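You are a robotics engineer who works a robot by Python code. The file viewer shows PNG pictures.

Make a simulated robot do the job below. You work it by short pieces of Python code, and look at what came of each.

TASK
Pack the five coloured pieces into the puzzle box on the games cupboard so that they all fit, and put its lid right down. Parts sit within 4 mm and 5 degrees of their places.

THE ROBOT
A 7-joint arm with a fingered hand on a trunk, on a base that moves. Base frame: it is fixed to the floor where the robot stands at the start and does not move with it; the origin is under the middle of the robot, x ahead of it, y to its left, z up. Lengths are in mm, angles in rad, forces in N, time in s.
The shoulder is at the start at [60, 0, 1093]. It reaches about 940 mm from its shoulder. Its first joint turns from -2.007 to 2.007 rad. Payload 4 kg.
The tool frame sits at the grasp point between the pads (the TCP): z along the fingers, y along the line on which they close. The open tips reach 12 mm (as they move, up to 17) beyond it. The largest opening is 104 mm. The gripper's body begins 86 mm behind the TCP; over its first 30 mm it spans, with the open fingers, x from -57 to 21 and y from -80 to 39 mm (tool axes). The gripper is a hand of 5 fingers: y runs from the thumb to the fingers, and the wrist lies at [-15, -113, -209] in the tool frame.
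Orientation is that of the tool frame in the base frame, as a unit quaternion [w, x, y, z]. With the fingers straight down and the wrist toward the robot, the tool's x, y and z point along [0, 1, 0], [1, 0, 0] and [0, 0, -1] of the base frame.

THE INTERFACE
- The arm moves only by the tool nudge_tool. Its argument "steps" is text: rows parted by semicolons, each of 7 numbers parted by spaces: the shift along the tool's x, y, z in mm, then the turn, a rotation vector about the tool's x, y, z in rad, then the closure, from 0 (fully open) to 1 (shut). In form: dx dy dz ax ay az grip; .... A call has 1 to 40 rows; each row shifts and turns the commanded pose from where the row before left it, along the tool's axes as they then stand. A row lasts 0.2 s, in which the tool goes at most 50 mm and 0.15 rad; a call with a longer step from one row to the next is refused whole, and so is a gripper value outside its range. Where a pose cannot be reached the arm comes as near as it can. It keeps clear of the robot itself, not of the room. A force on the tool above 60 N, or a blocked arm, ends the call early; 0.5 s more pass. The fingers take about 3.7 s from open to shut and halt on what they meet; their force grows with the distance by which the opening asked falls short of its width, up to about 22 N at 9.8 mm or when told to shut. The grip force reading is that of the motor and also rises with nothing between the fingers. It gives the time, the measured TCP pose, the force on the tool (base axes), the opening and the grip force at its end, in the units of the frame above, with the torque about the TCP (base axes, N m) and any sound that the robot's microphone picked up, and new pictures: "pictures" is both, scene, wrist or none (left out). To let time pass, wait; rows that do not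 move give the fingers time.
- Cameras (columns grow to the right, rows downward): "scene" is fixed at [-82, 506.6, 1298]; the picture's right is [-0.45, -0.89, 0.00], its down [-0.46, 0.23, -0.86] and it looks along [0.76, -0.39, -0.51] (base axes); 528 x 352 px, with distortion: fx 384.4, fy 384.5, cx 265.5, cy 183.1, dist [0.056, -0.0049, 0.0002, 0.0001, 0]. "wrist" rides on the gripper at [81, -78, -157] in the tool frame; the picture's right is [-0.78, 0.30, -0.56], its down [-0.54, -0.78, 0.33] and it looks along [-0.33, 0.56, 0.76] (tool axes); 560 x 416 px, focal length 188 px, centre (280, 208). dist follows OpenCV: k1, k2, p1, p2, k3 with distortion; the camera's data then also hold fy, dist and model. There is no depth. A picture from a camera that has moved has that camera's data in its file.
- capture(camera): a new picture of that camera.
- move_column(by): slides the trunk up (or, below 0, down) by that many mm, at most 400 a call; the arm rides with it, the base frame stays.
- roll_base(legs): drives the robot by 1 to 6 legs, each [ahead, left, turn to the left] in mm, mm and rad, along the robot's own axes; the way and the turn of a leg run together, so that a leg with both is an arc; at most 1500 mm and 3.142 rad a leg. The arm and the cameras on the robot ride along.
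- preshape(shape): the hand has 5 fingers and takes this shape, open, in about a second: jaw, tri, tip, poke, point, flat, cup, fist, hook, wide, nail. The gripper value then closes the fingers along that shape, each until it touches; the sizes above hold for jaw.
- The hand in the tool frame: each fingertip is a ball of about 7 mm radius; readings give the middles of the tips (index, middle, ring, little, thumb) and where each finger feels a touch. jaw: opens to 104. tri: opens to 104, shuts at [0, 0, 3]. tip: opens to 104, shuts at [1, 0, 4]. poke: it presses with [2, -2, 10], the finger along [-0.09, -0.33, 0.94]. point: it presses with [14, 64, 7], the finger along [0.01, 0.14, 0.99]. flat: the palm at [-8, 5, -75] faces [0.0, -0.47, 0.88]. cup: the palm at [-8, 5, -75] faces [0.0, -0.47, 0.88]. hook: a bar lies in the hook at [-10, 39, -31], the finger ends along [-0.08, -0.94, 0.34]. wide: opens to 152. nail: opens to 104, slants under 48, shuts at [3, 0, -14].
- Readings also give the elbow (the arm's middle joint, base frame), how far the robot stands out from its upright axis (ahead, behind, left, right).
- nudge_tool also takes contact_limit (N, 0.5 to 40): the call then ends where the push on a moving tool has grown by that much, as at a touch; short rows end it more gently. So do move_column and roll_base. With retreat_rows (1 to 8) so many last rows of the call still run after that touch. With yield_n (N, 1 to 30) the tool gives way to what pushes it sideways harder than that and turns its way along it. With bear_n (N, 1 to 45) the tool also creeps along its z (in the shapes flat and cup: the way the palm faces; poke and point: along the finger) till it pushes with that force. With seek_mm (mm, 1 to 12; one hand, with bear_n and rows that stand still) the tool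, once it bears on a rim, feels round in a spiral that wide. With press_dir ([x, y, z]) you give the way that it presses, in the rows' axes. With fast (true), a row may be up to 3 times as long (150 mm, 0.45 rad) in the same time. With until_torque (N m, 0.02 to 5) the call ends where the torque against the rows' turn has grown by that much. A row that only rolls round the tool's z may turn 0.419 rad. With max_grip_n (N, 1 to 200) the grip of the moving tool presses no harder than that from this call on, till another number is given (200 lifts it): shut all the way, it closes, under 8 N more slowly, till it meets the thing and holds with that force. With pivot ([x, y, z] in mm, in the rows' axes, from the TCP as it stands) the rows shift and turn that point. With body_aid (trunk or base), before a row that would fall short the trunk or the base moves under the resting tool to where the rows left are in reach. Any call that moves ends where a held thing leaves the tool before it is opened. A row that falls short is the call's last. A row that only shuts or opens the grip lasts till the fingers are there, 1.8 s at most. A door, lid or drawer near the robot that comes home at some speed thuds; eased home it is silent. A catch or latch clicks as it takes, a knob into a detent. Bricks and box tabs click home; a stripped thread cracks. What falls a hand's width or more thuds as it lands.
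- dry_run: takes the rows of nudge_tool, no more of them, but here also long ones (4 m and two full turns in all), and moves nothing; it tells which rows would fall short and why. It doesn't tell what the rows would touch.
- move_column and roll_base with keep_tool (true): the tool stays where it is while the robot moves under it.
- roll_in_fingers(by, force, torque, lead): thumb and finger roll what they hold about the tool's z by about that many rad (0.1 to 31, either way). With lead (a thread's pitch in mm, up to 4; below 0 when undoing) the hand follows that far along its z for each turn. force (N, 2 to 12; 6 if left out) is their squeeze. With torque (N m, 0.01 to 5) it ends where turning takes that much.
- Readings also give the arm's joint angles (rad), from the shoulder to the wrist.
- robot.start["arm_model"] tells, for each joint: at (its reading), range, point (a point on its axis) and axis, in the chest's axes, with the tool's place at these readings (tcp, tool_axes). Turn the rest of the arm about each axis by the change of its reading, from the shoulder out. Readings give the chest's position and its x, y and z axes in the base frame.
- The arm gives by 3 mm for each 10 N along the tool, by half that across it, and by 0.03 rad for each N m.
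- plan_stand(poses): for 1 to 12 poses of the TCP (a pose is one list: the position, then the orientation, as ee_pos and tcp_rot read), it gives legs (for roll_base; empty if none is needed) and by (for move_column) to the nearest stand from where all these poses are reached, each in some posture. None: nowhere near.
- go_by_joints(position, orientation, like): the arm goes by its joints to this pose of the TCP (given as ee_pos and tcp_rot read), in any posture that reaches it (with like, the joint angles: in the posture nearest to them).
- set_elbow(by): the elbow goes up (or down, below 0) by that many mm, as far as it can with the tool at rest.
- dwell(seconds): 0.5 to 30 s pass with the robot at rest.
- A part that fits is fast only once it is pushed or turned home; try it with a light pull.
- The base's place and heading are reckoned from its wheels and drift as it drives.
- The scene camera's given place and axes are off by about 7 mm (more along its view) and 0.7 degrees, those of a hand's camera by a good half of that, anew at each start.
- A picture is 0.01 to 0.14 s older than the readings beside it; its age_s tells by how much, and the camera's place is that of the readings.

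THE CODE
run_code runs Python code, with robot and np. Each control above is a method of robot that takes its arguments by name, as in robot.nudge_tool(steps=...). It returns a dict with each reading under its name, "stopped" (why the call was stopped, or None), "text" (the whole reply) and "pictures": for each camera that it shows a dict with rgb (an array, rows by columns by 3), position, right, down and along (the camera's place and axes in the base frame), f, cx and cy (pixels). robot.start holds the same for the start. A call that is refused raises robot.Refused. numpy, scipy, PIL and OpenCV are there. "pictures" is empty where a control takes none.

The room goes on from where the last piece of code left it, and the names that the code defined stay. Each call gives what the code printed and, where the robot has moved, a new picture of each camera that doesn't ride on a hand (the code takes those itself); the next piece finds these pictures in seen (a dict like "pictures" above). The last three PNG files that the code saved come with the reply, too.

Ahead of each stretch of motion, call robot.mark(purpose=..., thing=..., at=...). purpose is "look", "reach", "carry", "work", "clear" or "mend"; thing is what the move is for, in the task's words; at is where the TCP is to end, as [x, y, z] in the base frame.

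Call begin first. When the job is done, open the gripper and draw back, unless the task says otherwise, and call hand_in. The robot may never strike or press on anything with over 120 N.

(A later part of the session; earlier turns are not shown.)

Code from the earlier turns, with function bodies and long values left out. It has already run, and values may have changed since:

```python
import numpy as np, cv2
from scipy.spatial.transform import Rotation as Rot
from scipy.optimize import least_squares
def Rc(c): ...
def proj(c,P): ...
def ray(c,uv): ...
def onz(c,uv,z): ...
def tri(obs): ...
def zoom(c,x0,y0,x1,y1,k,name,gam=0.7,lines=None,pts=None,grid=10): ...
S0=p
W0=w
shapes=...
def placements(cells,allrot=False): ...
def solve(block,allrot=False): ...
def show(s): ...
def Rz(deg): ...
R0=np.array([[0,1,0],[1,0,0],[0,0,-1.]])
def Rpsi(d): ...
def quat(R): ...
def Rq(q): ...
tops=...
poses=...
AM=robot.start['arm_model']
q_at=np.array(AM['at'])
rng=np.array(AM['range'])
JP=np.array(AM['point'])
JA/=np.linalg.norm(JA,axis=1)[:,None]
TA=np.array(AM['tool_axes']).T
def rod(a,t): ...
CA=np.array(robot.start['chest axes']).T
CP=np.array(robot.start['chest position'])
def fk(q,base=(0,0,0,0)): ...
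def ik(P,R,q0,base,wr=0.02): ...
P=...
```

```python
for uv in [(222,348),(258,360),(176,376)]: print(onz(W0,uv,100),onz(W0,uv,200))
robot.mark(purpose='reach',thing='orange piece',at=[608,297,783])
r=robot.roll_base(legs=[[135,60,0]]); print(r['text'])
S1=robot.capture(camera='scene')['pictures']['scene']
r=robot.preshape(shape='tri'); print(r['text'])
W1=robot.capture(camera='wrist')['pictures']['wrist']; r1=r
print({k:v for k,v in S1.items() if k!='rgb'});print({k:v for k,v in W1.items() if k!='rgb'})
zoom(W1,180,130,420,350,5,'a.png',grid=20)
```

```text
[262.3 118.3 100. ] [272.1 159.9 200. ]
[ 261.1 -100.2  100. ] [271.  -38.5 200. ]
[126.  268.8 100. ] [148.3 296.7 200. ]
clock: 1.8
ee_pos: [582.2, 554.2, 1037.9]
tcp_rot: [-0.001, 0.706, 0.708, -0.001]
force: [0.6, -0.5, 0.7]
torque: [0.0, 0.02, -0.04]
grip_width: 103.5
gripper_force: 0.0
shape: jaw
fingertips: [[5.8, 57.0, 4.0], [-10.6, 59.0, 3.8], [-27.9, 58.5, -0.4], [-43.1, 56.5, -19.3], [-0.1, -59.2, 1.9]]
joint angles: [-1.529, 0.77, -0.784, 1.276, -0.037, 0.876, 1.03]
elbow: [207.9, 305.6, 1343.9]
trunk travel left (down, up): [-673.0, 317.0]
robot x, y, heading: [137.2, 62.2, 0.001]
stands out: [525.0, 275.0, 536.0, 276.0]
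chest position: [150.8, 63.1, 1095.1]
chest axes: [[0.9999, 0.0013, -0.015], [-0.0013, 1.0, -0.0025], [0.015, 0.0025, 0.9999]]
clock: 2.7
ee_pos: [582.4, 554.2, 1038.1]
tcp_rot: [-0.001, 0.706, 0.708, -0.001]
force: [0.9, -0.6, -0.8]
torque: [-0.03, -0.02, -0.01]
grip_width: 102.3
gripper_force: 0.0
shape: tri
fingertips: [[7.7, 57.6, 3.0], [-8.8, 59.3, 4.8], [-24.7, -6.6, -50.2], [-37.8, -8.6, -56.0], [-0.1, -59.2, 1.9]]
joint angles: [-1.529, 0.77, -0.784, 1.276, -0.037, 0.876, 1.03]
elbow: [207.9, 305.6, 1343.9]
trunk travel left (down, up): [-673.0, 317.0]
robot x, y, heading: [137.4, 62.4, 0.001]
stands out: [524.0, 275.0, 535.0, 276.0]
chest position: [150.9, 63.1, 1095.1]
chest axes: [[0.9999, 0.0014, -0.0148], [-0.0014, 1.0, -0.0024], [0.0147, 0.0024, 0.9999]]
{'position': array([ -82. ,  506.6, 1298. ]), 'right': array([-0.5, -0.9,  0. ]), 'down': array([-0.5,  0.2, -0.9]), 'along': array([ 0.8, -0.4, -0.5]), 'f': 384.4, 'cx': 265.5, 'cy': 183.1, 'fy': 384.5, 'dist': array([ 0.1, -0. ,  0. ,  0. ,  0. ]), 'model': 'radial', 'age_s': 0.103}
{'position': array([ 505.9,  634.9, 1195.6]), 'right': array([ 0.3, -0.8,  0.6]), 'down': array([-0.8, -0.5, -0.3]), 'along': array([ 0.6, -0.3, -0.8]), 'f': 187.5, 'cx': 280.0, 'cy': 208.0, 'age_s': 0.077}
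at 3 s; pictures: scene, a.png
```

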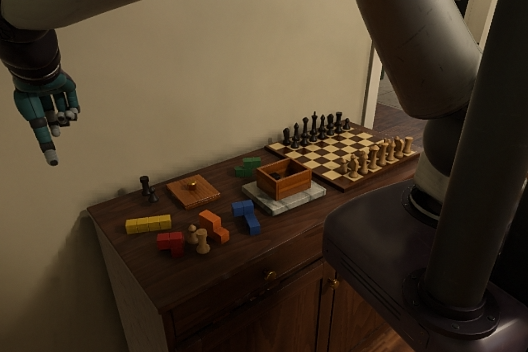

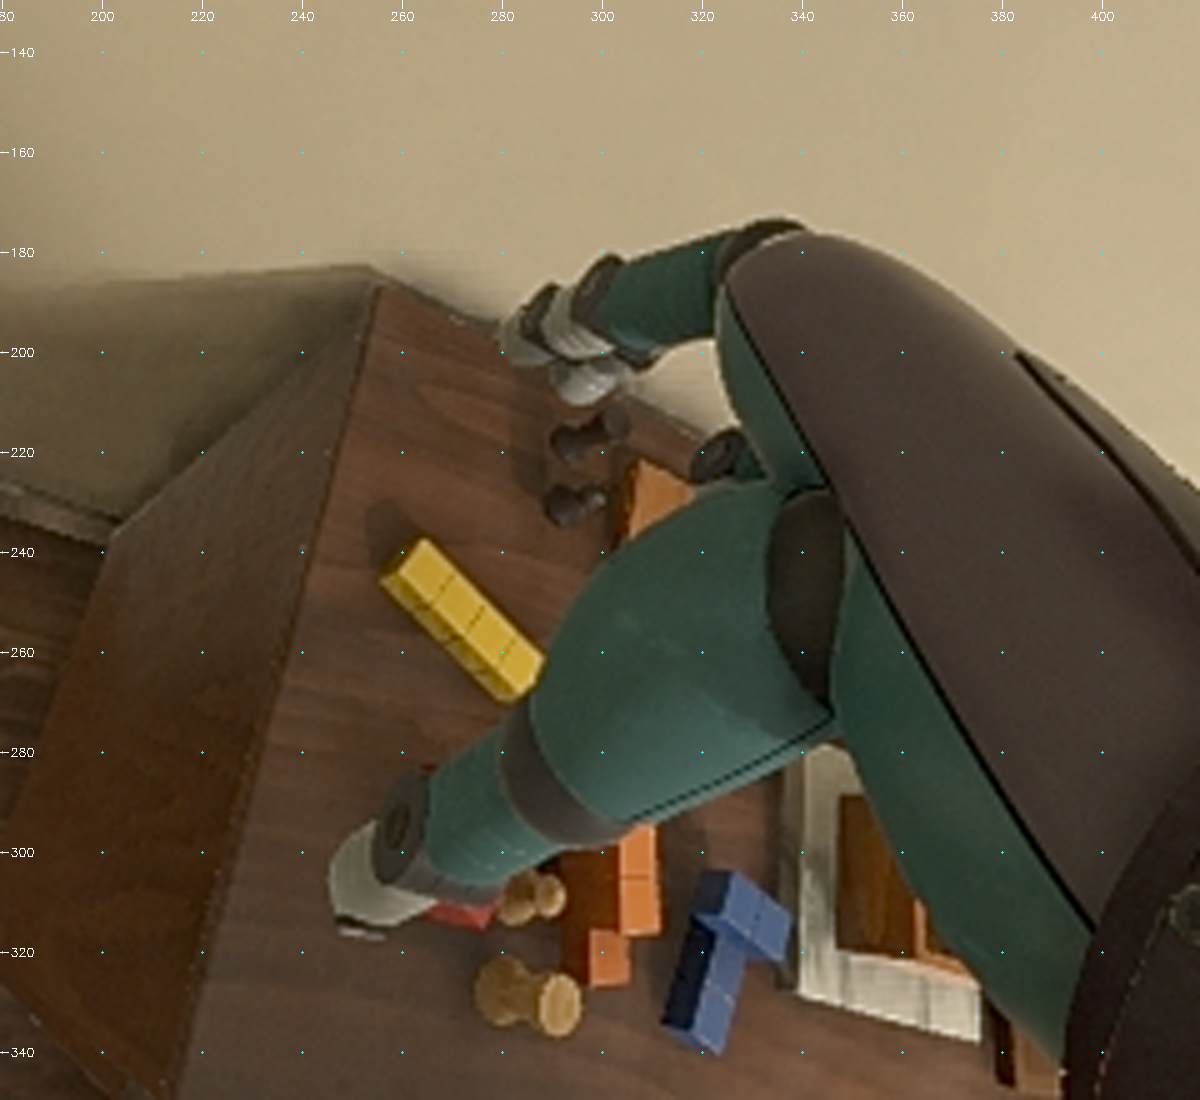

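```python
np.set_printoptions(precision=2,suppress=True,linewidth=160)
st={'P':np.array(r['ee_pos']),'R':Rq(r['tcp_rot']),'g':0.0,'r':r}   # commanded pose as tracked
def mkrows(path,P,R):
    rows=[]
    for Pn,Rn,g in path:
        d=R.T@(Pn-P); a=Rot.from_matrix(R.T@Rn).as_rotvec()
        rows.append(' '.join('%.3f'%x for x in d)+' '+' '.join('%.5f'%x for x in a)+' %.3f'%g); P,R=Pn,Rn
    return '; '.join(rows)
def dry(lst):
    return robot.dry_run(steps=mkrows([(np.array(P,float),Rpsi(a) if np.isscalar(a) else a,st['g']) for P,a in lst],st['P'],st['R']))['text']
seq=[([600,420,960],55),([608,297,860],111),([608,297,783],111),([608,297,880],111),([640,160,885],60),([668,35,885],8),([668,35,820],8),([668,35,860],8),([619,212,850],79),([619,212,783],79),([619,212,885],79),([640,150,885],0),([661,82,885],-82),([661,82,820],-82),([661,82,860],-82),([740,90,870],0),([816,94,850],70),([816,94,783],70),([816,94,880],70),([750,90,885],0),([685,85,885],-82),([685,85,820],-82),([685,85,860],-82),([578,397,860],-19),([578,397,783],-19),([578,397,885],-19),([692,38,885],8),([692,38,820],8),([692,38,860],8),([690,420,850],-16),([690,420,758],-16)]
print(dry(seq))
```

```text
every row is in reach
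fingertips at the last pose, as now bent (base frame): [[746.0, 410.0, 755.0], [743.0, 393.0, 754.0], [675.0, 396.0, 808.0], [670.0, 385.0, 815.0], [632.0, 435.0, 756.0]]
at 3 s; pictures: scene
```

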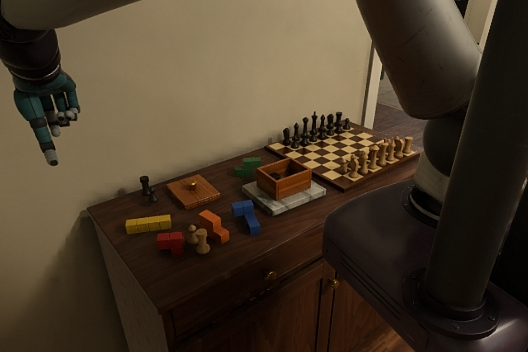

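```python
from scipy.spatial.transform import Slerp
views=[{'W':W0,'S':S0,'r':robot.start},{'W':W1,'S':seen['scene'],'r':r1}]
def brief(r):
    R=Rq(r['tcp_rot']); e=np.degrees(Rot.from_matrix(R@st['R'].T).as_rotvec())
    print('t',r['clock'],'stop',r['stopped'],'pos',r['ee_pos'],'err',np.array(r['ee_pos'])-st['P'],'roterr',e,'F',r['force'],'T',r['torque'],'w',r['grip_width'],'gf',r['gripper_force'])
    print('   tips',[r['fingertips'][i] for i in (0,1,4)],'q',r['joint angles'])
    known={'clock','ee_pos','tcp_rot','force','torque','grip_width','gripper_force','shape','fingertips','joint angles','elbow','trunk travel left (down, up)','robot x, y, heading','stands out','chest position','chest axes','stopped','text','pictures'}
    for k,v in r.items():
        if k not in known: print('   ',k,':',v)
def snap(r=None):
    r=r or st['r']
    v={'W':robot.capture(camera='wrist')['pictures']['wrist'],'S':robot.capture(camera='scene')['pictures']['scene'],'r':r,'P':st['P'].copy(),'R':st['R'].copy()}
    views.append(v); print('view',len(views)-1); return v
def curve(pts,rad=40):
    pts=[np.array(p,float) for p in pts]; out=[pts[0]]
    for a,b,c in zip(pts,pts[1:],pts[2:]):
        la,lc=np.linalg.norm(a-b),np.linalg.norm(c-b)
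        p0=b+(a-b)*min(rad/la,.5); p2=b+(c-b)*min(rad/lc,.5)
        out+=[(1-t)**2*p0+2*t*(1-t)*b+t*t*p2 for t in np.linspace(0,1,12)]
    out.append(pts[-1]); out=np.array(out); s=np.r_[0,np.cumsum(np.linalg.norm(np.diff(out,axis=0),axis=1)+1e-9)]
    return (lambda u:np.array([np.interp(u*s[-1],s,out[:,i]) for i in range(3)])),s[-1]
def plan(P,R=None,g=None,via=(),v=35,w=.13,rspan=(0,1),gspan=(0,1),rad=40,nmin=2):
    R=st['R'] if R is None else (Rpsi(R) if np.isscalar(R) else R); g=st['g'] if g is None else g
    f,L=curve([st['P'],*via,P],rad); rv=Rot.from_matrix(R@st['R'].T).as_rotvec()
    for n in range(nmin,81):
        t=(np.arange(n)+.5)/n; sp=np.minimum(1,np.minimum(t,1-t)/min(.35,2.5/n)); u=np.cumsum(sp)/sp.sum()
        ur=np.clip((u-rspan[0])/(rspan[1]-rspan[0]),0,1); ug=np.clip((u-gspan[0])/(gspan[1]-gspan[0]),0,1)
        if np.diff(np.r_[0,u]).max()*L<=v and np.diff(np.r_[0,ur]).max()*np.linalg.norm(rv)<=w: break
    return [(f(a),Rot.from_rotvec(rv*b).as_matrix()@st['R'],st['g']+(g-st['g'])*c) for a,b,c in zip(u,ur,ug)]
def run(path,**kw):
    r=robot.nudge_tool(steps=mkrows(path,st['P'],st['R']),**kw)
    st['P'],st['R'],st['g']=path[-1]; st['r']=r; brief(r)
    if r['stopped']: st['P']=np.array(r['ee_pos']); st['R']=Rq(r['tcp_rot'])
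    return r
def go(P,R=None,g=None,kw={},hold=0,**k):
    path=plan(np.array(P,float),R,g,**k); return run(path+[path[-1]]*hold,**kw)
robot.mark(purpose='reach',thing='orange piece',at=[608,297,783])
go([600,375,900],65,.4,v=40)
v=snap(); zoom(v['W'],120,90,420,390,4,'a.png',grid=20)
```

```text
t 6.4 stop None pos [597.6, 372.5, 901.1] err [-2.4 -2.5  1.1] roterr [-0.02 -0.11 -0.18] F [-0.2, 0.7, 0.1] T [0.01, -0.02, 0.03] w 62.3 gf 0.1
   tips [[9.5, 38.1, 3.7], [-9.3, 37.4, 4.1], [-0.6, -39.0, 3.2]] q [0.017, 0.675, 0.679, 1.909, -0.091, 0.138, -0.618]
    joints allow a turn about the tool's z of : [3.84, -3.142]
view 2
at 6 s; pictures: scene, a.png
```

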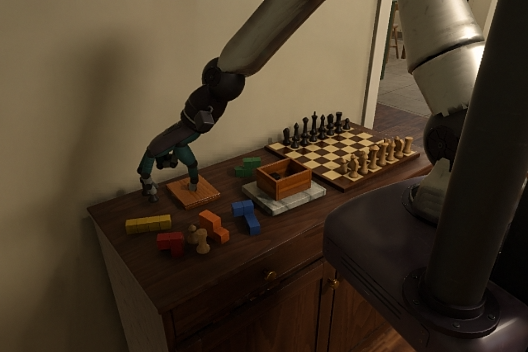

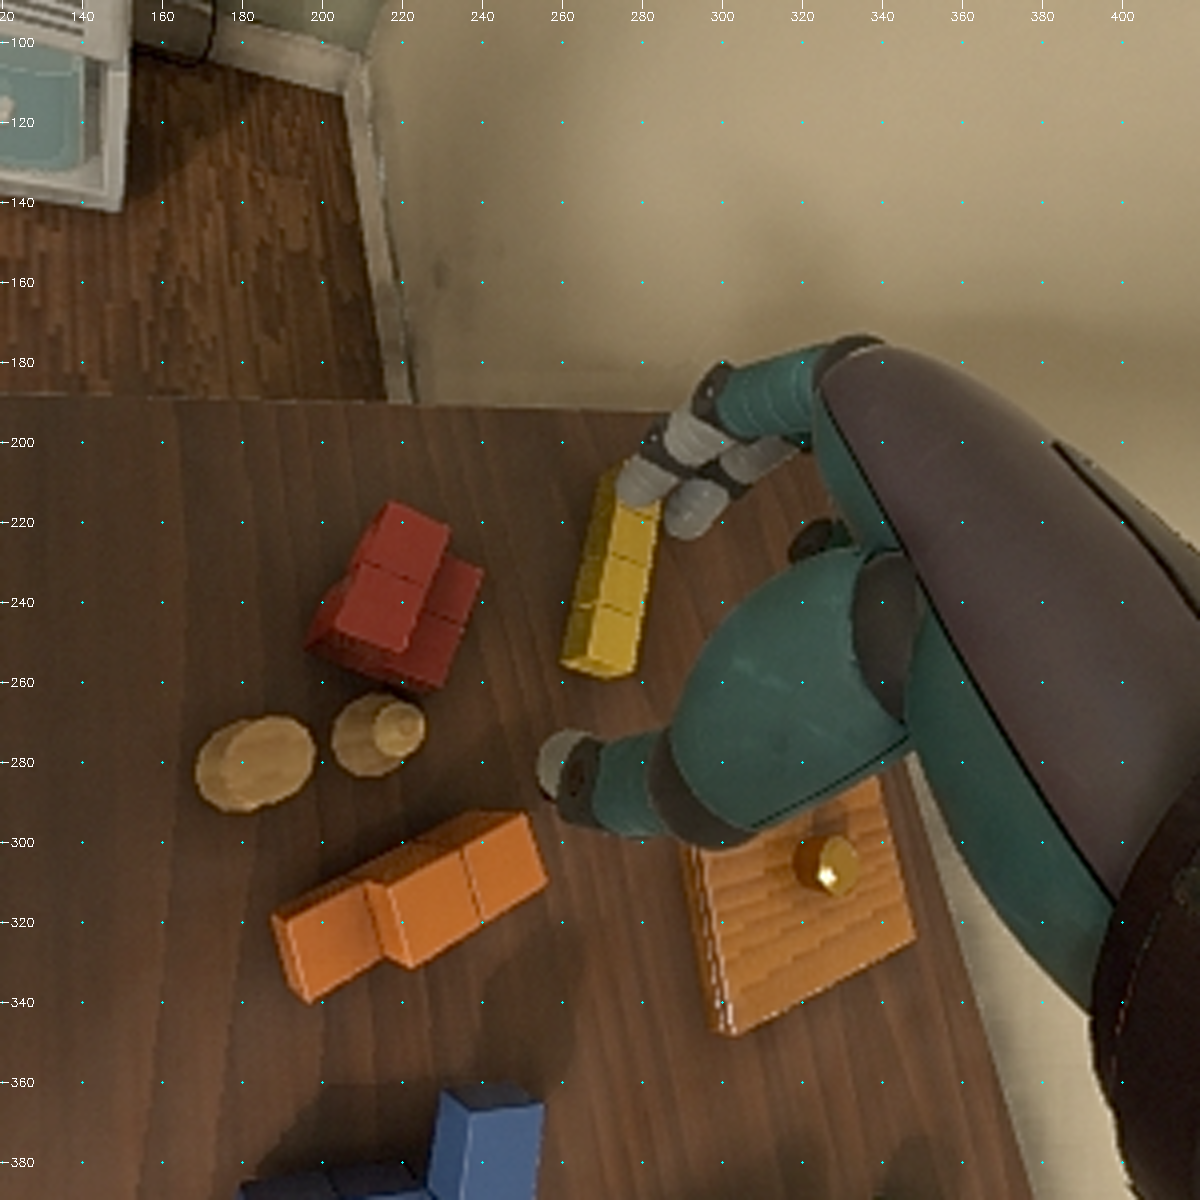

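```python
go([608,297,822],111,.57,v=35)
v=snap(); zoom(v['W'],170,140,380,350,5,'a.png',grid=10); zoom(v['W'],0,0,560,416,2,'b.png',grid=40)
```

```text
t 8.5 stop None pos [605.9, 293.6, 821.7] err [-2.1 -3.4 -0.3] roterr [ 0.02 -0.11 -0.02] F [-0.5, -0.5, -0.4] T [-0.01, -0.01, 0.01] w 45.0 gf 0.0
   tips [[9.6, 30.5, 3.3], [-9.6, 30.1, 3.8], [0.3, -30.3, 3.6]] q [0.391, 1.182, 0.995, 1.667, -0.394, 0.714, -1.428]
    joints allow a turn about the tool's z of : [6.283, -2.269]
view 3
at 9 s; pictures: scene, a.png, b.png
```

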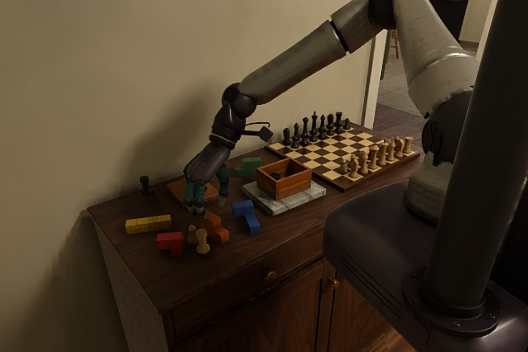

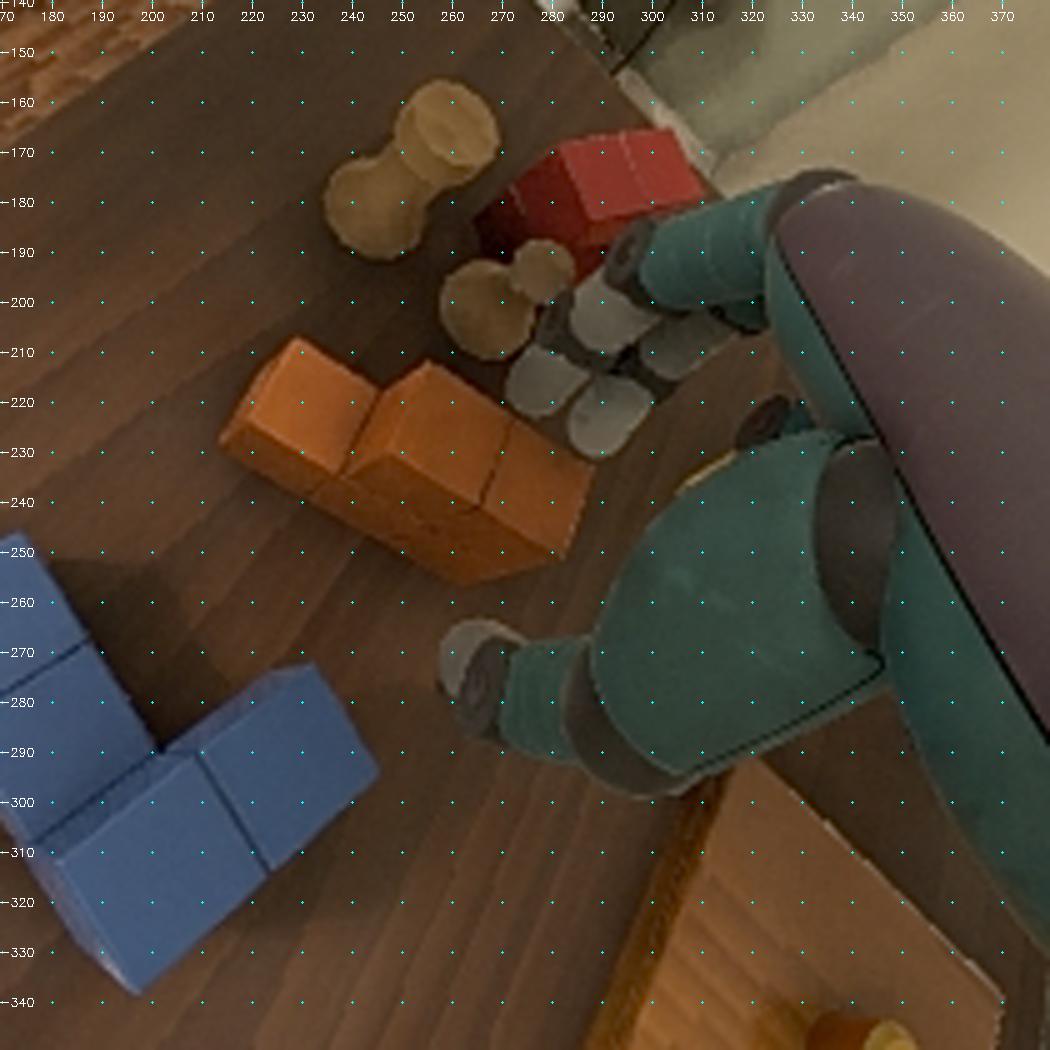

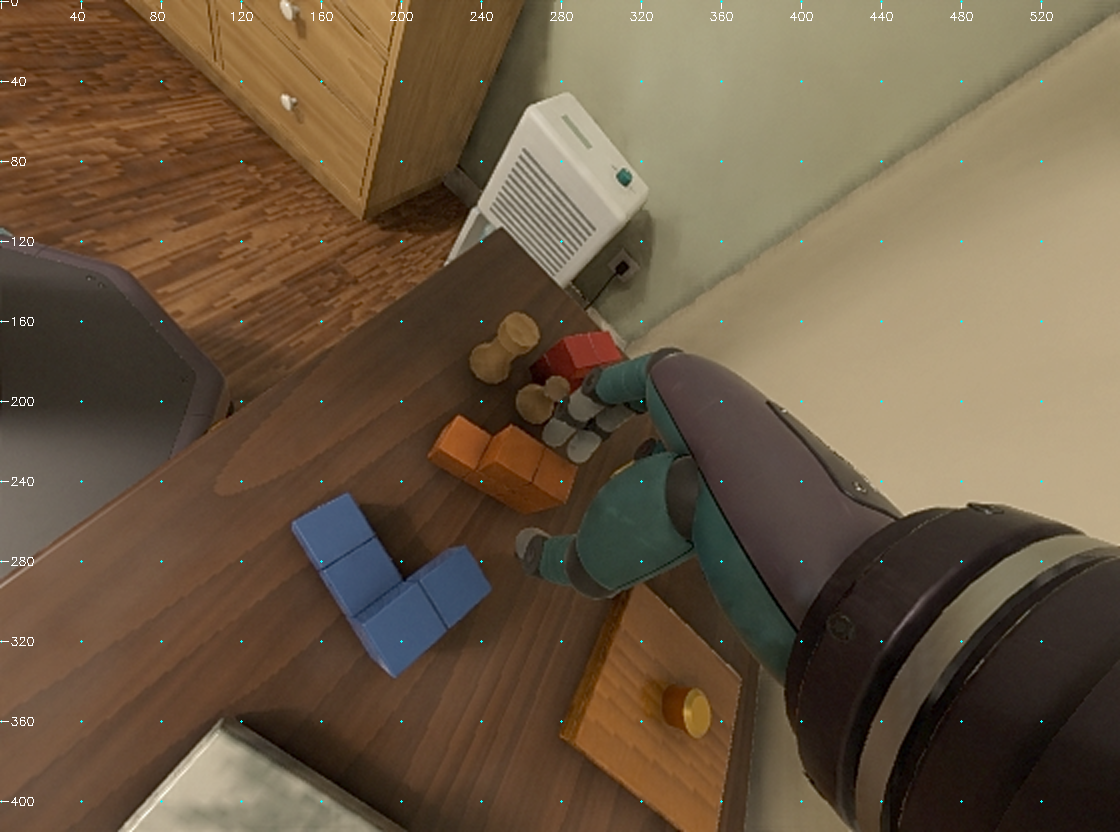

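```python
from scipy.ndimage import map_coordinates, gaussian_filter1d
def toolpose(v): return np.array(v['r']['ee_pos']),Rq(v['r']['tcp_rot'])
cs=[];Rs=[]
for v in views:
    P,R=toolpose(v); c=v['W']; cs.append(R.T@(c['position']-P)); Rs.append(R.T@Rc(c)); print(cs[-1],np.degrees(Rot.from_matrix(Rs[-1]@Rs[0].T).as_rotvec()))
C0=np.mean(cs,0); RC0=Rot.from_matrix(Rs).mean().as_matrix()
# polycube edge samples: lattice point L (cells), inward shift dir D, tangent T, kind (1 convex,0 groove)
def polyedges(cells,ns=5):
    S=set(cells); out=[]; seen_=set()
    for c in cells:
        for ax in range(3):
            o=[i for i in range(3) if i!=ax]
            for s0 in (0,1):
                for s1 in (0,1):
                    v_=list(c); v_[o[0]]+=s0; v_[o[1]]+=s1; key=(ax,tuple(v_))
                    if key in seen_: continue
                    seen_.add(key); occ=[]
                    for d0 in (-1,0):
                        for d1 in (-1,0):
                            q=list(v_); q[o[0]]+=d0; q[o[1]]+=d1
                            if tuple(q) in S: occ.append((2*d0+1,2*d1+1))
                    D=np.zeros(3); D[o]=np.sign(np.sum(occ,0)); T=np.eye(3)[ax]
                    if len(occ) in (1,2) and D.any():
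                        for t in np.linspace(.18,.82,ns): out.append((np.array(v_)+t*T,D,T,2-len(occ)))
    return [np.array(x) for x in zip(*out)]
GC={'orange':(2,.5,0),'blue':(2.5,1,0),'red':(.5,1,0),'green':(.5,1,0),'yellow':(.5,2,0)}  # origin: under the middle of the top bar
PE={n:polyedges(c) for n,c in shapes.items()}
def pboxes(n,a,b): return [((np.array(c)-GC[n])*a+b+.3,(np.array(c)+1-GC[n])*a-b-.3) for c in shapes[n]]+[((np.minimum(c,d)-np.array(GC[n]))*a+b+.3,(np.maximum(c,d)+1-np.array(GC[n]))*a-b-.3) for c in shapes[n] for d in shapes[n] if c<d and np.abs(np.subtract(c,d)).sum()==1]
def hidden(X,cam,objs):
    h=np.zeros(len(X),bool)
    for (P,R),bx in objs:
        o=(X-P)@R; d=(cam-P)@R-o; d[np.abs(d)<1e-9]=1e-9
        for lo,hi in bx:
            t0=(lo-o)/d;t1=(hi-o)/d; tn=np.minimum(t0,t1).max(1); tf=np.maximum(t0,t1).min(1)
            h|=(tn<tf)&(tf>0)&(tn<1)
    return h
def iscol(n,rgb):
    hsv=cv2.cvtColor(np.clip(rgb,0,255).astype(np.float32).reshape(-1,1,3)/255,cv2.COLOR_RGB2HSV)[:,0]; h,s,v=hsv.T
    return {'orange':(h>14)&(h<34)&(s>.72),'red':((h<14)|(h>345))&(s>.68),'yellow':(h>38)&(h<58)&(s>.7),'blue':(h>200)&(h<245)&(s>.3),'green':(h>80)&(h<150)&(s>.42),'box':(h>14)&(h<42)&(s>.45),'lid':(h>14)&(h<42)&(s>.55)}[n]
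def ishand(rgb):
    hsv=cv2.cvtColor(np.clip(rgb,0,255).astype(np.float32).reshape(-1,1,3)/255,cv2.COLOR_RGB2HSV)[:,0]; h,s,v=hsv.T
    return (s<.3)|((h>120)&(h<195))
def measure(c,X,Tn,kind,name,sr=2.5,thr=4):
    u=proj(c,X); t=proj(c,X+Tn)-u; tl=np.linalg.norm(t,axis=1); t/=tl[:,None]; nrm=np.stack([-t[:,1],t[:,0]],1)
    ss=np.arange(-sr-3,sr+3.01,.25); im=c['rgb'].astype(float); prof=0
    for k in (-1,0,1):
        G=u[:,None]+nrm[:,None]*ss[None,:,None]+k*t[:,None]
        prof=prof+np.stack([map_coordinates(im[...,ch],[G[...,1],G[...,0]],order=1,mode='nearest') for ch in range(3)],-1)/3
    g=np.linalg.norm(gaussian_filter1d(prof,2.2,axis=1,order=1),axis=2)*4
    g2=gaussian_filter1d(prof.sum(2),2.8,axis=1,order=2)*16*.6
    sc=np.where(kind[:,None]==1,g,g2); ok=np.zeros(len(X),bool); off=np.zeros(len(X)); H,Wd=im.shape[:2]
    for i in range(len(X)):
        if not(3<u[i,0]<Wd-4 and 3<u[i,1]<H-4): continue
        s_=sc[i]; js=[j for j in range(12,len(ss)-12) if s_[j]>=s_[j-1] and s_[j]>s_[j+1] and s_[j]>thr]
        if not js: continue
        j=max(js,key=lambda j:s_[j]*np.exp(-.5*(ss[j]/sr)**2))
        if not iscol(name,prof[i,[j-8,j+8]]).any(): continue
        off[i]=ss[j]+.25*.5*(s_[j-1]-s_[j+1])/(s_[j-1]-2*s_[j]+s_[j+1]); ok[i]=True
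    return ok,u+nrm*off[:,None],nrm
def cam_from(c,pos,R): d=dict(c); d['position']=pos; d['right'],d['down'],d['along']=R.T; return d
rv=lambda x:Rot.from_rotvec(x).as_matrix()
def plines(n,P,R,a=24.3):
    L,D,T,k=polyedges(shapes[n],1); X=(L-.18*T-GC[n])*a
    return [(P+R@x,P+R@(x+t*a)) for x,t in zip(X,T)]
pose={'orange':[608,297.5,21],'blue':[619,212.5,-11],'red':[578,396.6,-19],'green':[816.5,94.3,-20],'yellow':[690,419,-16]}
def overlay(c,objs,a=24.3,b=0):
    pts=[]
    ob=[((P,R),pboxes(n,a,b)) for n,(P,R) in objs.items()]
    for n,(P,R) in objs.items():
        L,D,T,k=polyedges(shapes[n],6); X=((L-GC[n])*a+D*b)@R.T+P; h=hidden(X,c['position'],ob); pts+=[(x-R@t*.6,x+R@t*.6) for x,t in zip(X[~h],T[~h])]
    return pts
objs={n:(np.array([*q[:2],740]),Rz(q[2])) for n,q in pose.items()}
for i,nm in ((2,'a.png'),(3,'b.png')):
    v=views[i];P,R=toolpose(v)
    zoom(v['W'],140,140,380,416,4,nm,lines=overlay(v['W'],objs),pts=P+np.array(v['r']['fingertips'])@R.T,grid=20)
```

```text
[  81.12  -78.12 -154.28] [0. 0. 0.]
[  80.92  -76.72 -157.28] [0.09 0.   0.02]
[  80.64  -78.54 -156.49] [ 0.11 -0.01  0.04]
[  81.66  -76.69 -157.33] [-0.04 -0.02  0.03]
at 9 s; pictures: a.png, b.png
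```

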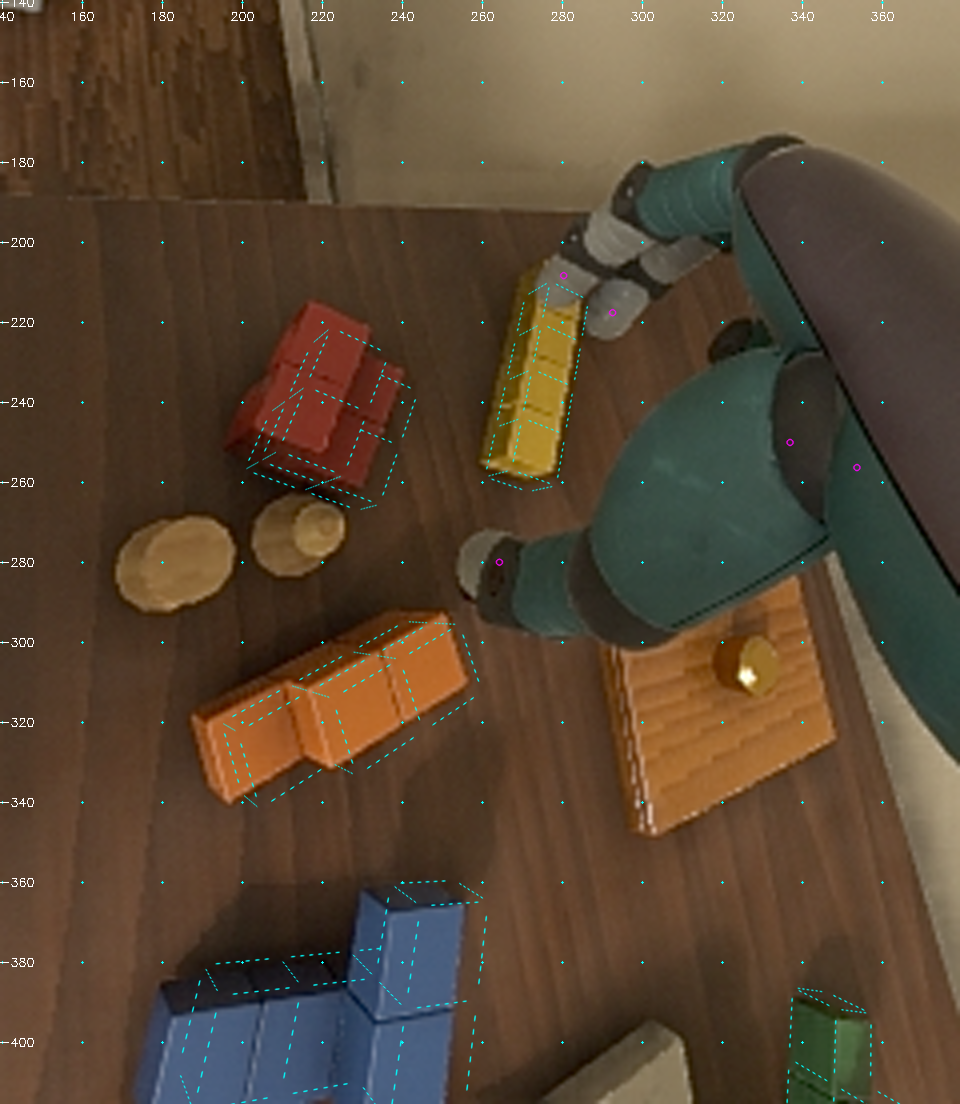

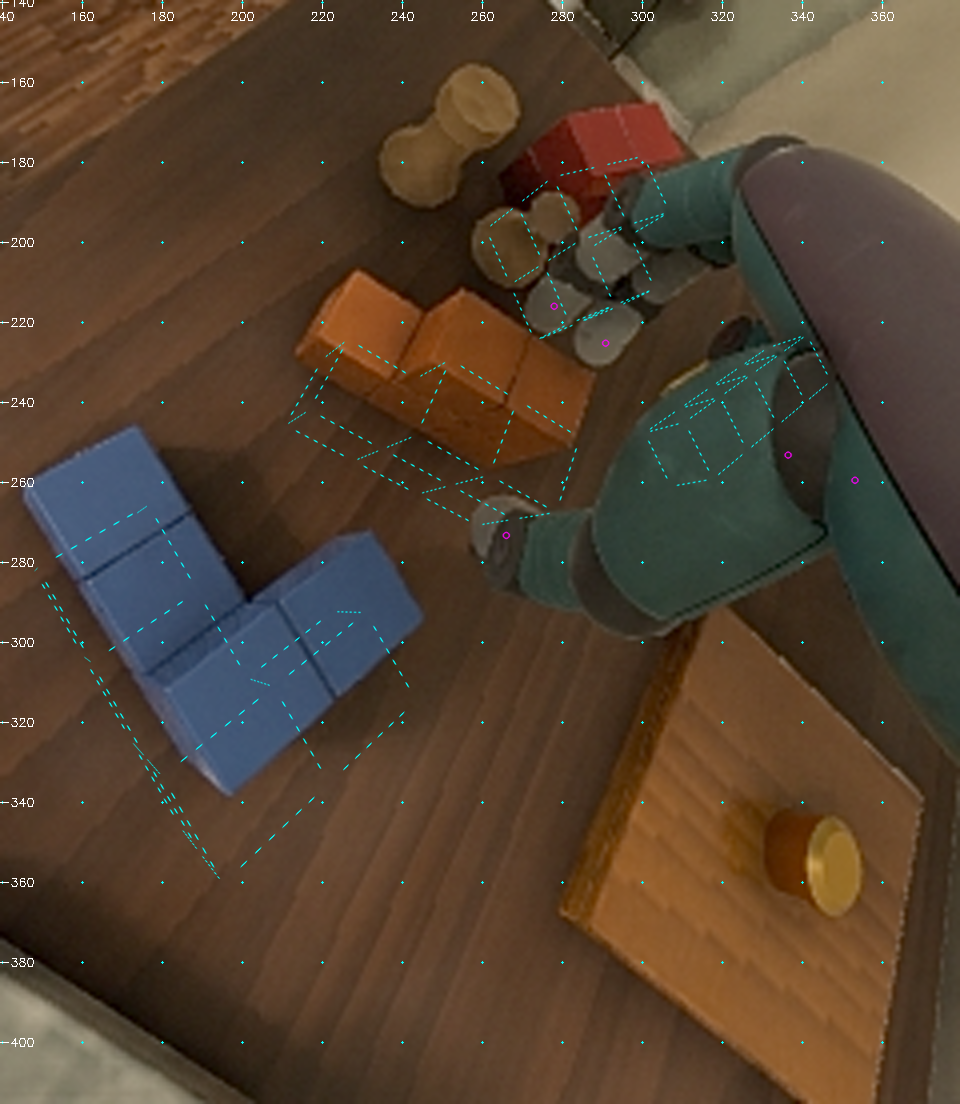

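```python
pobs={3:{'orange':[((1,1,2),(255.3,211.5)),((3,1,2),(288.7,233.3)),((3,0,2),(282.5,251.3)),((1,0,2),(247.5,229.3)),((0,1,1),(228.9,206.7)),((0,0,0),(213.1,227.7)),((3,0,0),(261.9,256.7))],
'blue':[((3,0,2),(197.1,338.3)),((3,2,2),(245.7,294.1)),((2,2,2),(232.3,271.9)),((2,0,2),(181.9,312.1)),((0,1,1),(173.9,245.9))],
'red':[((0,0,2),(281.5,168.1)),((0,2,2),(303.7,164.9)),((1,0,2),(287.5,183.5))]},
2:{'orange':[((3,1,2),(251,292.5)),((3,0,2),(256.8,310)),((1,0,2),(222.3,332)),((1,1,2),(215.5,312.8)),((0,0,1),(197,340.5)),((0,1,0),(187.3,318.3))],
'red':[((0,2,2),(217.5,214.8)),((1,2,2),(232.3,221.3)),((1,0,2),(220.8,253.3)),((0,0,2),(203.3,246.5)),((2,2,1),(240.5,232)),((2,0,1),(230.3,262)),((0,0,0),(195.8,250.5))],
'yellow':[((1,0,1),(278.3,257.8)),((0,0,0),(259.5,255.3))],'blue':[((3,2,2),(255.8,365.3)),((2,2,1),(229.5,362.5))]},
'S':{'orange':list(zip([(1,1,2),(1,0,2),(3,0,2),(3,1,2)],tops['orange'])),'blue':list(zip([(2,2,2),(2,0,2),(3,0,2),(3,2,2)],tops['blue'])),'red':list(zip([(0,2,2),(0,0,2),(1,0,2),(1,2,2)],tops['red'])),'green':list(zip([(0,2,2),(0,0,2),(1,0,2),(1,2,2)],tops['green'])),
'yellow':[((1,4,1),(125.5,219.3)),((1,0,1),(169.5,213.8)),((0,0,1),(170.5,219.8)),((0,4,1),(125,225.2))]},
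0:{'yellow':[((1,4,1),(263,185.8)),((1,0,1),(286,210)),((0,4,0),(255.5,193.5)),((0,0,0),(278,217.5))],'red':[((0,2,2),(261.3,231.5)),((0,0,2),(273.5,245.5))]},
1:{'yellow':[((1,4,1),(264.5,237.1)),((0,4,0),(255.3,245.1))],'orange':[((1,0,2),(311.7,316.1))],'blue':[((3,2,2),(326.1,303.5)),((3,0,2),(338.1,313.9))]}}
def tool0(v):
    c=v['W']; R=Rc(c)@RC0.T; return (np.array(v['r']['ee_pos'])+c['position']-R@C0)/2,R
X={'he':np.zeros(6),'sc':np.zeros(6),'zt':np.array([745.]),'a':np.array([24.,.3])}
PR={'he':(np.zeros(6),np.array([3,3,3,.006,.006,.006])),'sc':(np.zeros(6),np.array([7,7,7,.01,.01,.01])),'a':(np.array([24,.3]),np.array([3,.3]))}
def addview(i,sp=.8):
    X['v%d'%i]=np.zeros(6); PR['v%d'%i]=(np.zeros(6),np.array([sp,sp,.8,.002,.002,.002]))
for i in range(4): addview(i,3 if i==0 else .8)
for n,q in pose.items(): X[n]=np.array(q,float)
def toolv(X,i):
    P,R=views[i].setdefault('t0',None) or views[i].__setitem__('t0',tool0(views[i])) or views[i]['t0']; d=X.get('v%d'%i,np.zeros(6)); return P+d[:3],rv(d[3:])@R
def camv(X,i):
    if isinstance(i,str):
        c=S0 if i=='S' else views[int(i[1:])]['S']; return cam_from(c,S0['position']+X['sc'][:3],rv(X['sc'][3:])@Rc(S0))
    P,R=toolv(X,i); return cam_from(views[i]['W'],P+R@(C0+X['he'][:3]),R@rv(X['he'][3:])@RC0)
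def opose(X,k):
    q=X[k]
    return (np.array([q[0],q[1],X['zt'][0]]),Rz(q[2])) if len(q)==3 else (q[:3],Rot.from_euler('xyz',q[3:],degrees=True).as_matrix())
def solveX(fun,keys,loss='soft_l1'):
    sz=np.cumsum([0]+[len(X[k]) for k in keys])
    def un(x): Y=dict(X); Y.update({k:x[a:b] for k,a,b in zip(keys,sz,sz[1:])}); return Y
    def f(x):
        Y=un(x); e=fun(Y); e=np.sign(e)*np.sqrt(np.log1p(e*e)) if loss!='linear' else e
        return np.concatenate([e]+[(Y[k]-PR[k][0])/PR[k][1] for k in keys if k in PR])
    r=least_squares(f,np.concatenate([X[k] for k in keys]),x_scale='jac',max_nfev=25); X.update(un(r.x.copy()))
    sd=np.sqrt(np.diag(np.linalg.pinv(r.jac.T@r.jac))); return r,{k:sd[a:b] for k,a,b in zip(keys,sz,sz[1:])}
def fpts(Y):
    e=[]
    for i,d in pobs.items():
        c=camv(Y,i)
        for n,l in d.items():
            P,R=opose(Y,n); L=np.array([a for a,b in l],float); e.append((proj(c,(L-GC[n])*Y['a'][0]@R.T+P)-[b for a,b in l]).ravel()/.5)
    return np.concatenate(e)
res,sd=solveX(fpts,list(X),'linear'); print(np.std(fpts(X))*.5)
np.set_printoptions(precision=3)
for k in X: print(k,X[k],sd[k])
```

```text
0.4393728891342764
he [ 1.092 -1.107  0.236  0.003 -0.004 -0.003] [1.715 1.565 2.844 0.003 0.003 0.004]
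sc [ 0.254  5.803  1.389 -0.001 -0.005 -0.007] [4.873 4.546 4.698 0.004 0.005 0.005]
zt [757.391] [3.52]
a [23.887  0.3  ] [0.162 0.3  ]
v0 [-1.581 -0.901  0.053  0.    -0.    -0.   ] [1.447 1.454 0.777 0.002 0.002 0.002]
v1 [-0.089 -0.101 -0.221  0.     0.     0.001] [0.745 0.753 0.758 0.002 0.002 0.002]
v2 [ 0.16   0.582 -0.283 -0.    -0.     0.001] [0.602 0.615 0.671 0.002 0.002 0.002]
v3 [ 0.038 -0.493  0.432  0.    -0.    -0.001] [0.714 0.72  0.689 0.002 0.002 0.002]
orange [593.711 303.062  20.788] [1.093 1.13  0.404]
blue [603.397 219.351  -8.625] [1.27  1.415 0.395]
red [564.507 400.361 -19.08 ] [1.131 1.11  0.491]
green [798.013 102.11  -20.589] [3.384 2.594 2.517]
yellow [676.299 421.78  -14.933] [1.112 1.044 0.633]
at 9 s; pictures: none, as the robot has not moved
```

```python
def base_name(k): return k.split('_')[0]
def geom(Y,k):
    n=base_name(k)
    if n in shapes:
        L,D,T,kind=PE[n]; a,b=Y['a']; return (L-GC[n])*a+D*b,T,kind,pboxes(n,a,b) if Y is X else None
    return GEOM[n](Y)
GEOM={}
EO={}
hm=np.zeros((416,560),np.uint8)
cv2.fillPoly(hm,[np.array([(322,178),(335,171),(360,180),(400,205),(445,252),(560,255),(560,416),(400,416),(390,340),(360,312),(344,284),(306,303),(284,298),(284,270),(295,245),(315,228),(318,218),(324,214),(320,205),(300,203),(295,185)])],1)
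def handmask(i):
    m=hm.copy(); v=views[i]; c={**v['W']}; c=cam_from(c,C0,RC0); t=proj(c,np.array(v['r']['fingertips']))
    for j,e in ((0,(298,192)),(1,(312,205)),(4,(290,283))):
        cv2.line(m,tuple(int(x) for x in np.rint(t[j])),e,1,17)
    cv2.line(m,tuple(int(x) for x in np.rint(t[4]+[2,8])),(290,286),1,21)
    return m
def collect(i,keys,sr=2.5,occl=()):
    c=camv(X,i); ob=[(opose(X,k),geom(X,k)[3]) for k in list(keys)+list(occl)]; m=None if isinstance(i,str) else handmask(i)
    for k in keys:
        P,R=opose(X,k); L,T,kind,_=geom(X,k); Xw=L@R.T+P; vis=~hidden(Xw,c['position'],ob)&((Xw-c['position'])@c['along']>30)
        if m is not None:
            u=np.rint(proj(c,Xw)).astype(int); vis&=m[np.clip(u[:,1],0,415),np.clip(u[:,0],0,559)]==0
        idx=np.where(vis)[0]; EO.pop((i,k),None)
        if len(idx)==0: continue
        ok,u,nr=measure(c,Xw[idx],T[idx]@R.T,kind[idx],base_name(k),sr)
        # drop samples with a parallel neighbour edge closer than 2.2 px
        u0=proj(c,Xw[idx]); d=u0[:,None]-u0[None]; dn=np.abs((d*nr[:,None]).sum(2)); dt=np.sqrt(np.maximum((d**2).sum(2)-dn**2,0))
        dl=L[idx][:,None]-L[idx][None]; perp=np.linalg.norm(dl-(dl*T[idx][:,None]).sum(2)[...,None]*T[idx][:,None],axis=2)
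        ok&=~((dn<2.2)&(dt<2.5)&(perp>2)&(np.abs(nr@nr.T)>.95)).any(1)
        if ok.sum()>4: EO[(i,k)]=(idx[ok],u[ok],nr[ok])
def fedge(Y,sel=None):
    e=[];cc={};gg={}
    for (i,k),(idx,u,nr) in EO.items():
        if sel and not sel(i,k): continue
        if i not in cc: cc[i]=camv(Y,i)
        if k not in gg: P,R=opose(Y,k); gg[k]=geom(Y,k)[0]@R.T+P
        e.append(((proj(cc[i],gg[k][idx])-u)*nr).sum(1)/.5)
    return np.concatenate(e)
tipobs=[(3,0,(276.9,216.7)),(3,1,(289.1,224.7)),(3,4,(264.9,271.2)),(2,0,(279.7,210.2)),(2,1,(291.4,218.0)),(2,4,(261.2,279.6))]
def ftips(Y):
    c=cam_from(W0,C0+Y['he'][:3],rv(Y['he'][3:])@RC0)
    return np.concatenate([(proj(c,views[i]['r']['fingertips'][j])[0]-u)/1.0 for i,j,u in tipobs])
def draw(i,keys,box,k,name,occl=()):
    c=camv(X,i); ob=[(opose(X,q),geom(X,q)[3]) for q in list(keys)+list(occl)]; ls=[]
    for q in keys:
        P,R=opose(X,q); L,T,kind,_=geom(X,q); Xw=L@R.T+P; h=hidden(Xw,c['position'],ob)|((Xw-c['position'])@c['along']<30); ls+=[(x-R@t*.5,x+R@t*.5) for x,t in zip(Xw[~h],T[~h])]
    return zoom(c,*box,k,name,lines=ls,grid=20)
for sr in (2.5,1.5):
    for i in ['S',0,1,2,3]: collect(i,list(shapes),sr)
    res,sd=solveX(lambda Y:np.r_[fedge(Y),ftips(Y)],list(X))
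print({k:len(v[0]) for k,v in EO.items()},np.median(np.abs(fedge(X)))*.5,ftips(X))
for k in X: print(k,X[k],sd[k])
draw(2,list(shapes),(170,200,370,416),5,'a.png');draw(3,list(shapes),(140,150,330,345),6,'b.png');draw('S',list(shapes),(118,150,272,265),9,'c.png')
```

```text
{('S', 'blue'): 118, ('S', 'orange'): 98, ('S', 'red'): 50, ('S', 'green'): 64, ('S', 'yellow'): 95, (0, 'orange'): 39, (0, 'red'): 92, (0, 'yellow'): 91, (1, 'blue'): 111, (1, 'orange'): 54, (1, 'yellow'): 106, (2, 'blue'): 70, (2, 'orange'): 115, (2, 'red'): 102, (2, 'green'): 30, (2, 'yellow'): 88, (3, 'blue'): 86, (3, 'orange'): 103, (3, 'red'): 55} 0.13372700971934037 [ 0.196 -1.833  0.772 -0.578 -0.189  0.308 -0.65  -0.543 -0.176  0.881  1.24   1.435]
he [-0.589  0.16  -2.674  0.004 -0.002 -0.003] [0.967 0.913 1.443 0.002 0.002 0.004]
sc [ 3.19   1.608  3.806  0.001 -0.004 -0.003] [2.989 2.927 2.545 0.002 0.002 0.004]
zt [760.767] [1.308]
a [24.084  0.319] [0.1   0.039]
v0 [-0.343 -0.047  0.35   0.     0.     0.   ] [1.049 1.127 0.707 0.002 0.002 0.002]
v1 [-0.079 -0.124 -0.16  -0.     0.001  0.   ] [0.697 0.728 0.681 0.002 0.002 0.001]
v2 [ 0.15   0.444 -0.568 -0.     0.     0.001] [0.545 0.53  0.521 0.002 0.002 0.001]
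v3 [-0.088 -0.338  0.329  0.001 -0.    -0.002] [0.634 0.676 0.602 0.002 0.002 0.001]
orange [594.373 303.585  20.295] [0.788 0.746 0.259]
blue [603.602 220.38   -9.27 ] [0.954 0.954 0.251]
red [564.952 400.245 -19.16 ] [0.762 0.661 0.315]
green [797.824 103.92  -18.455] [1.7   1.534 0.964]
yellow [676.127 422.069 -14.932] [0.714 0.651 0.302]
at 9 s; pictures: a.png, b.png, c.png
```

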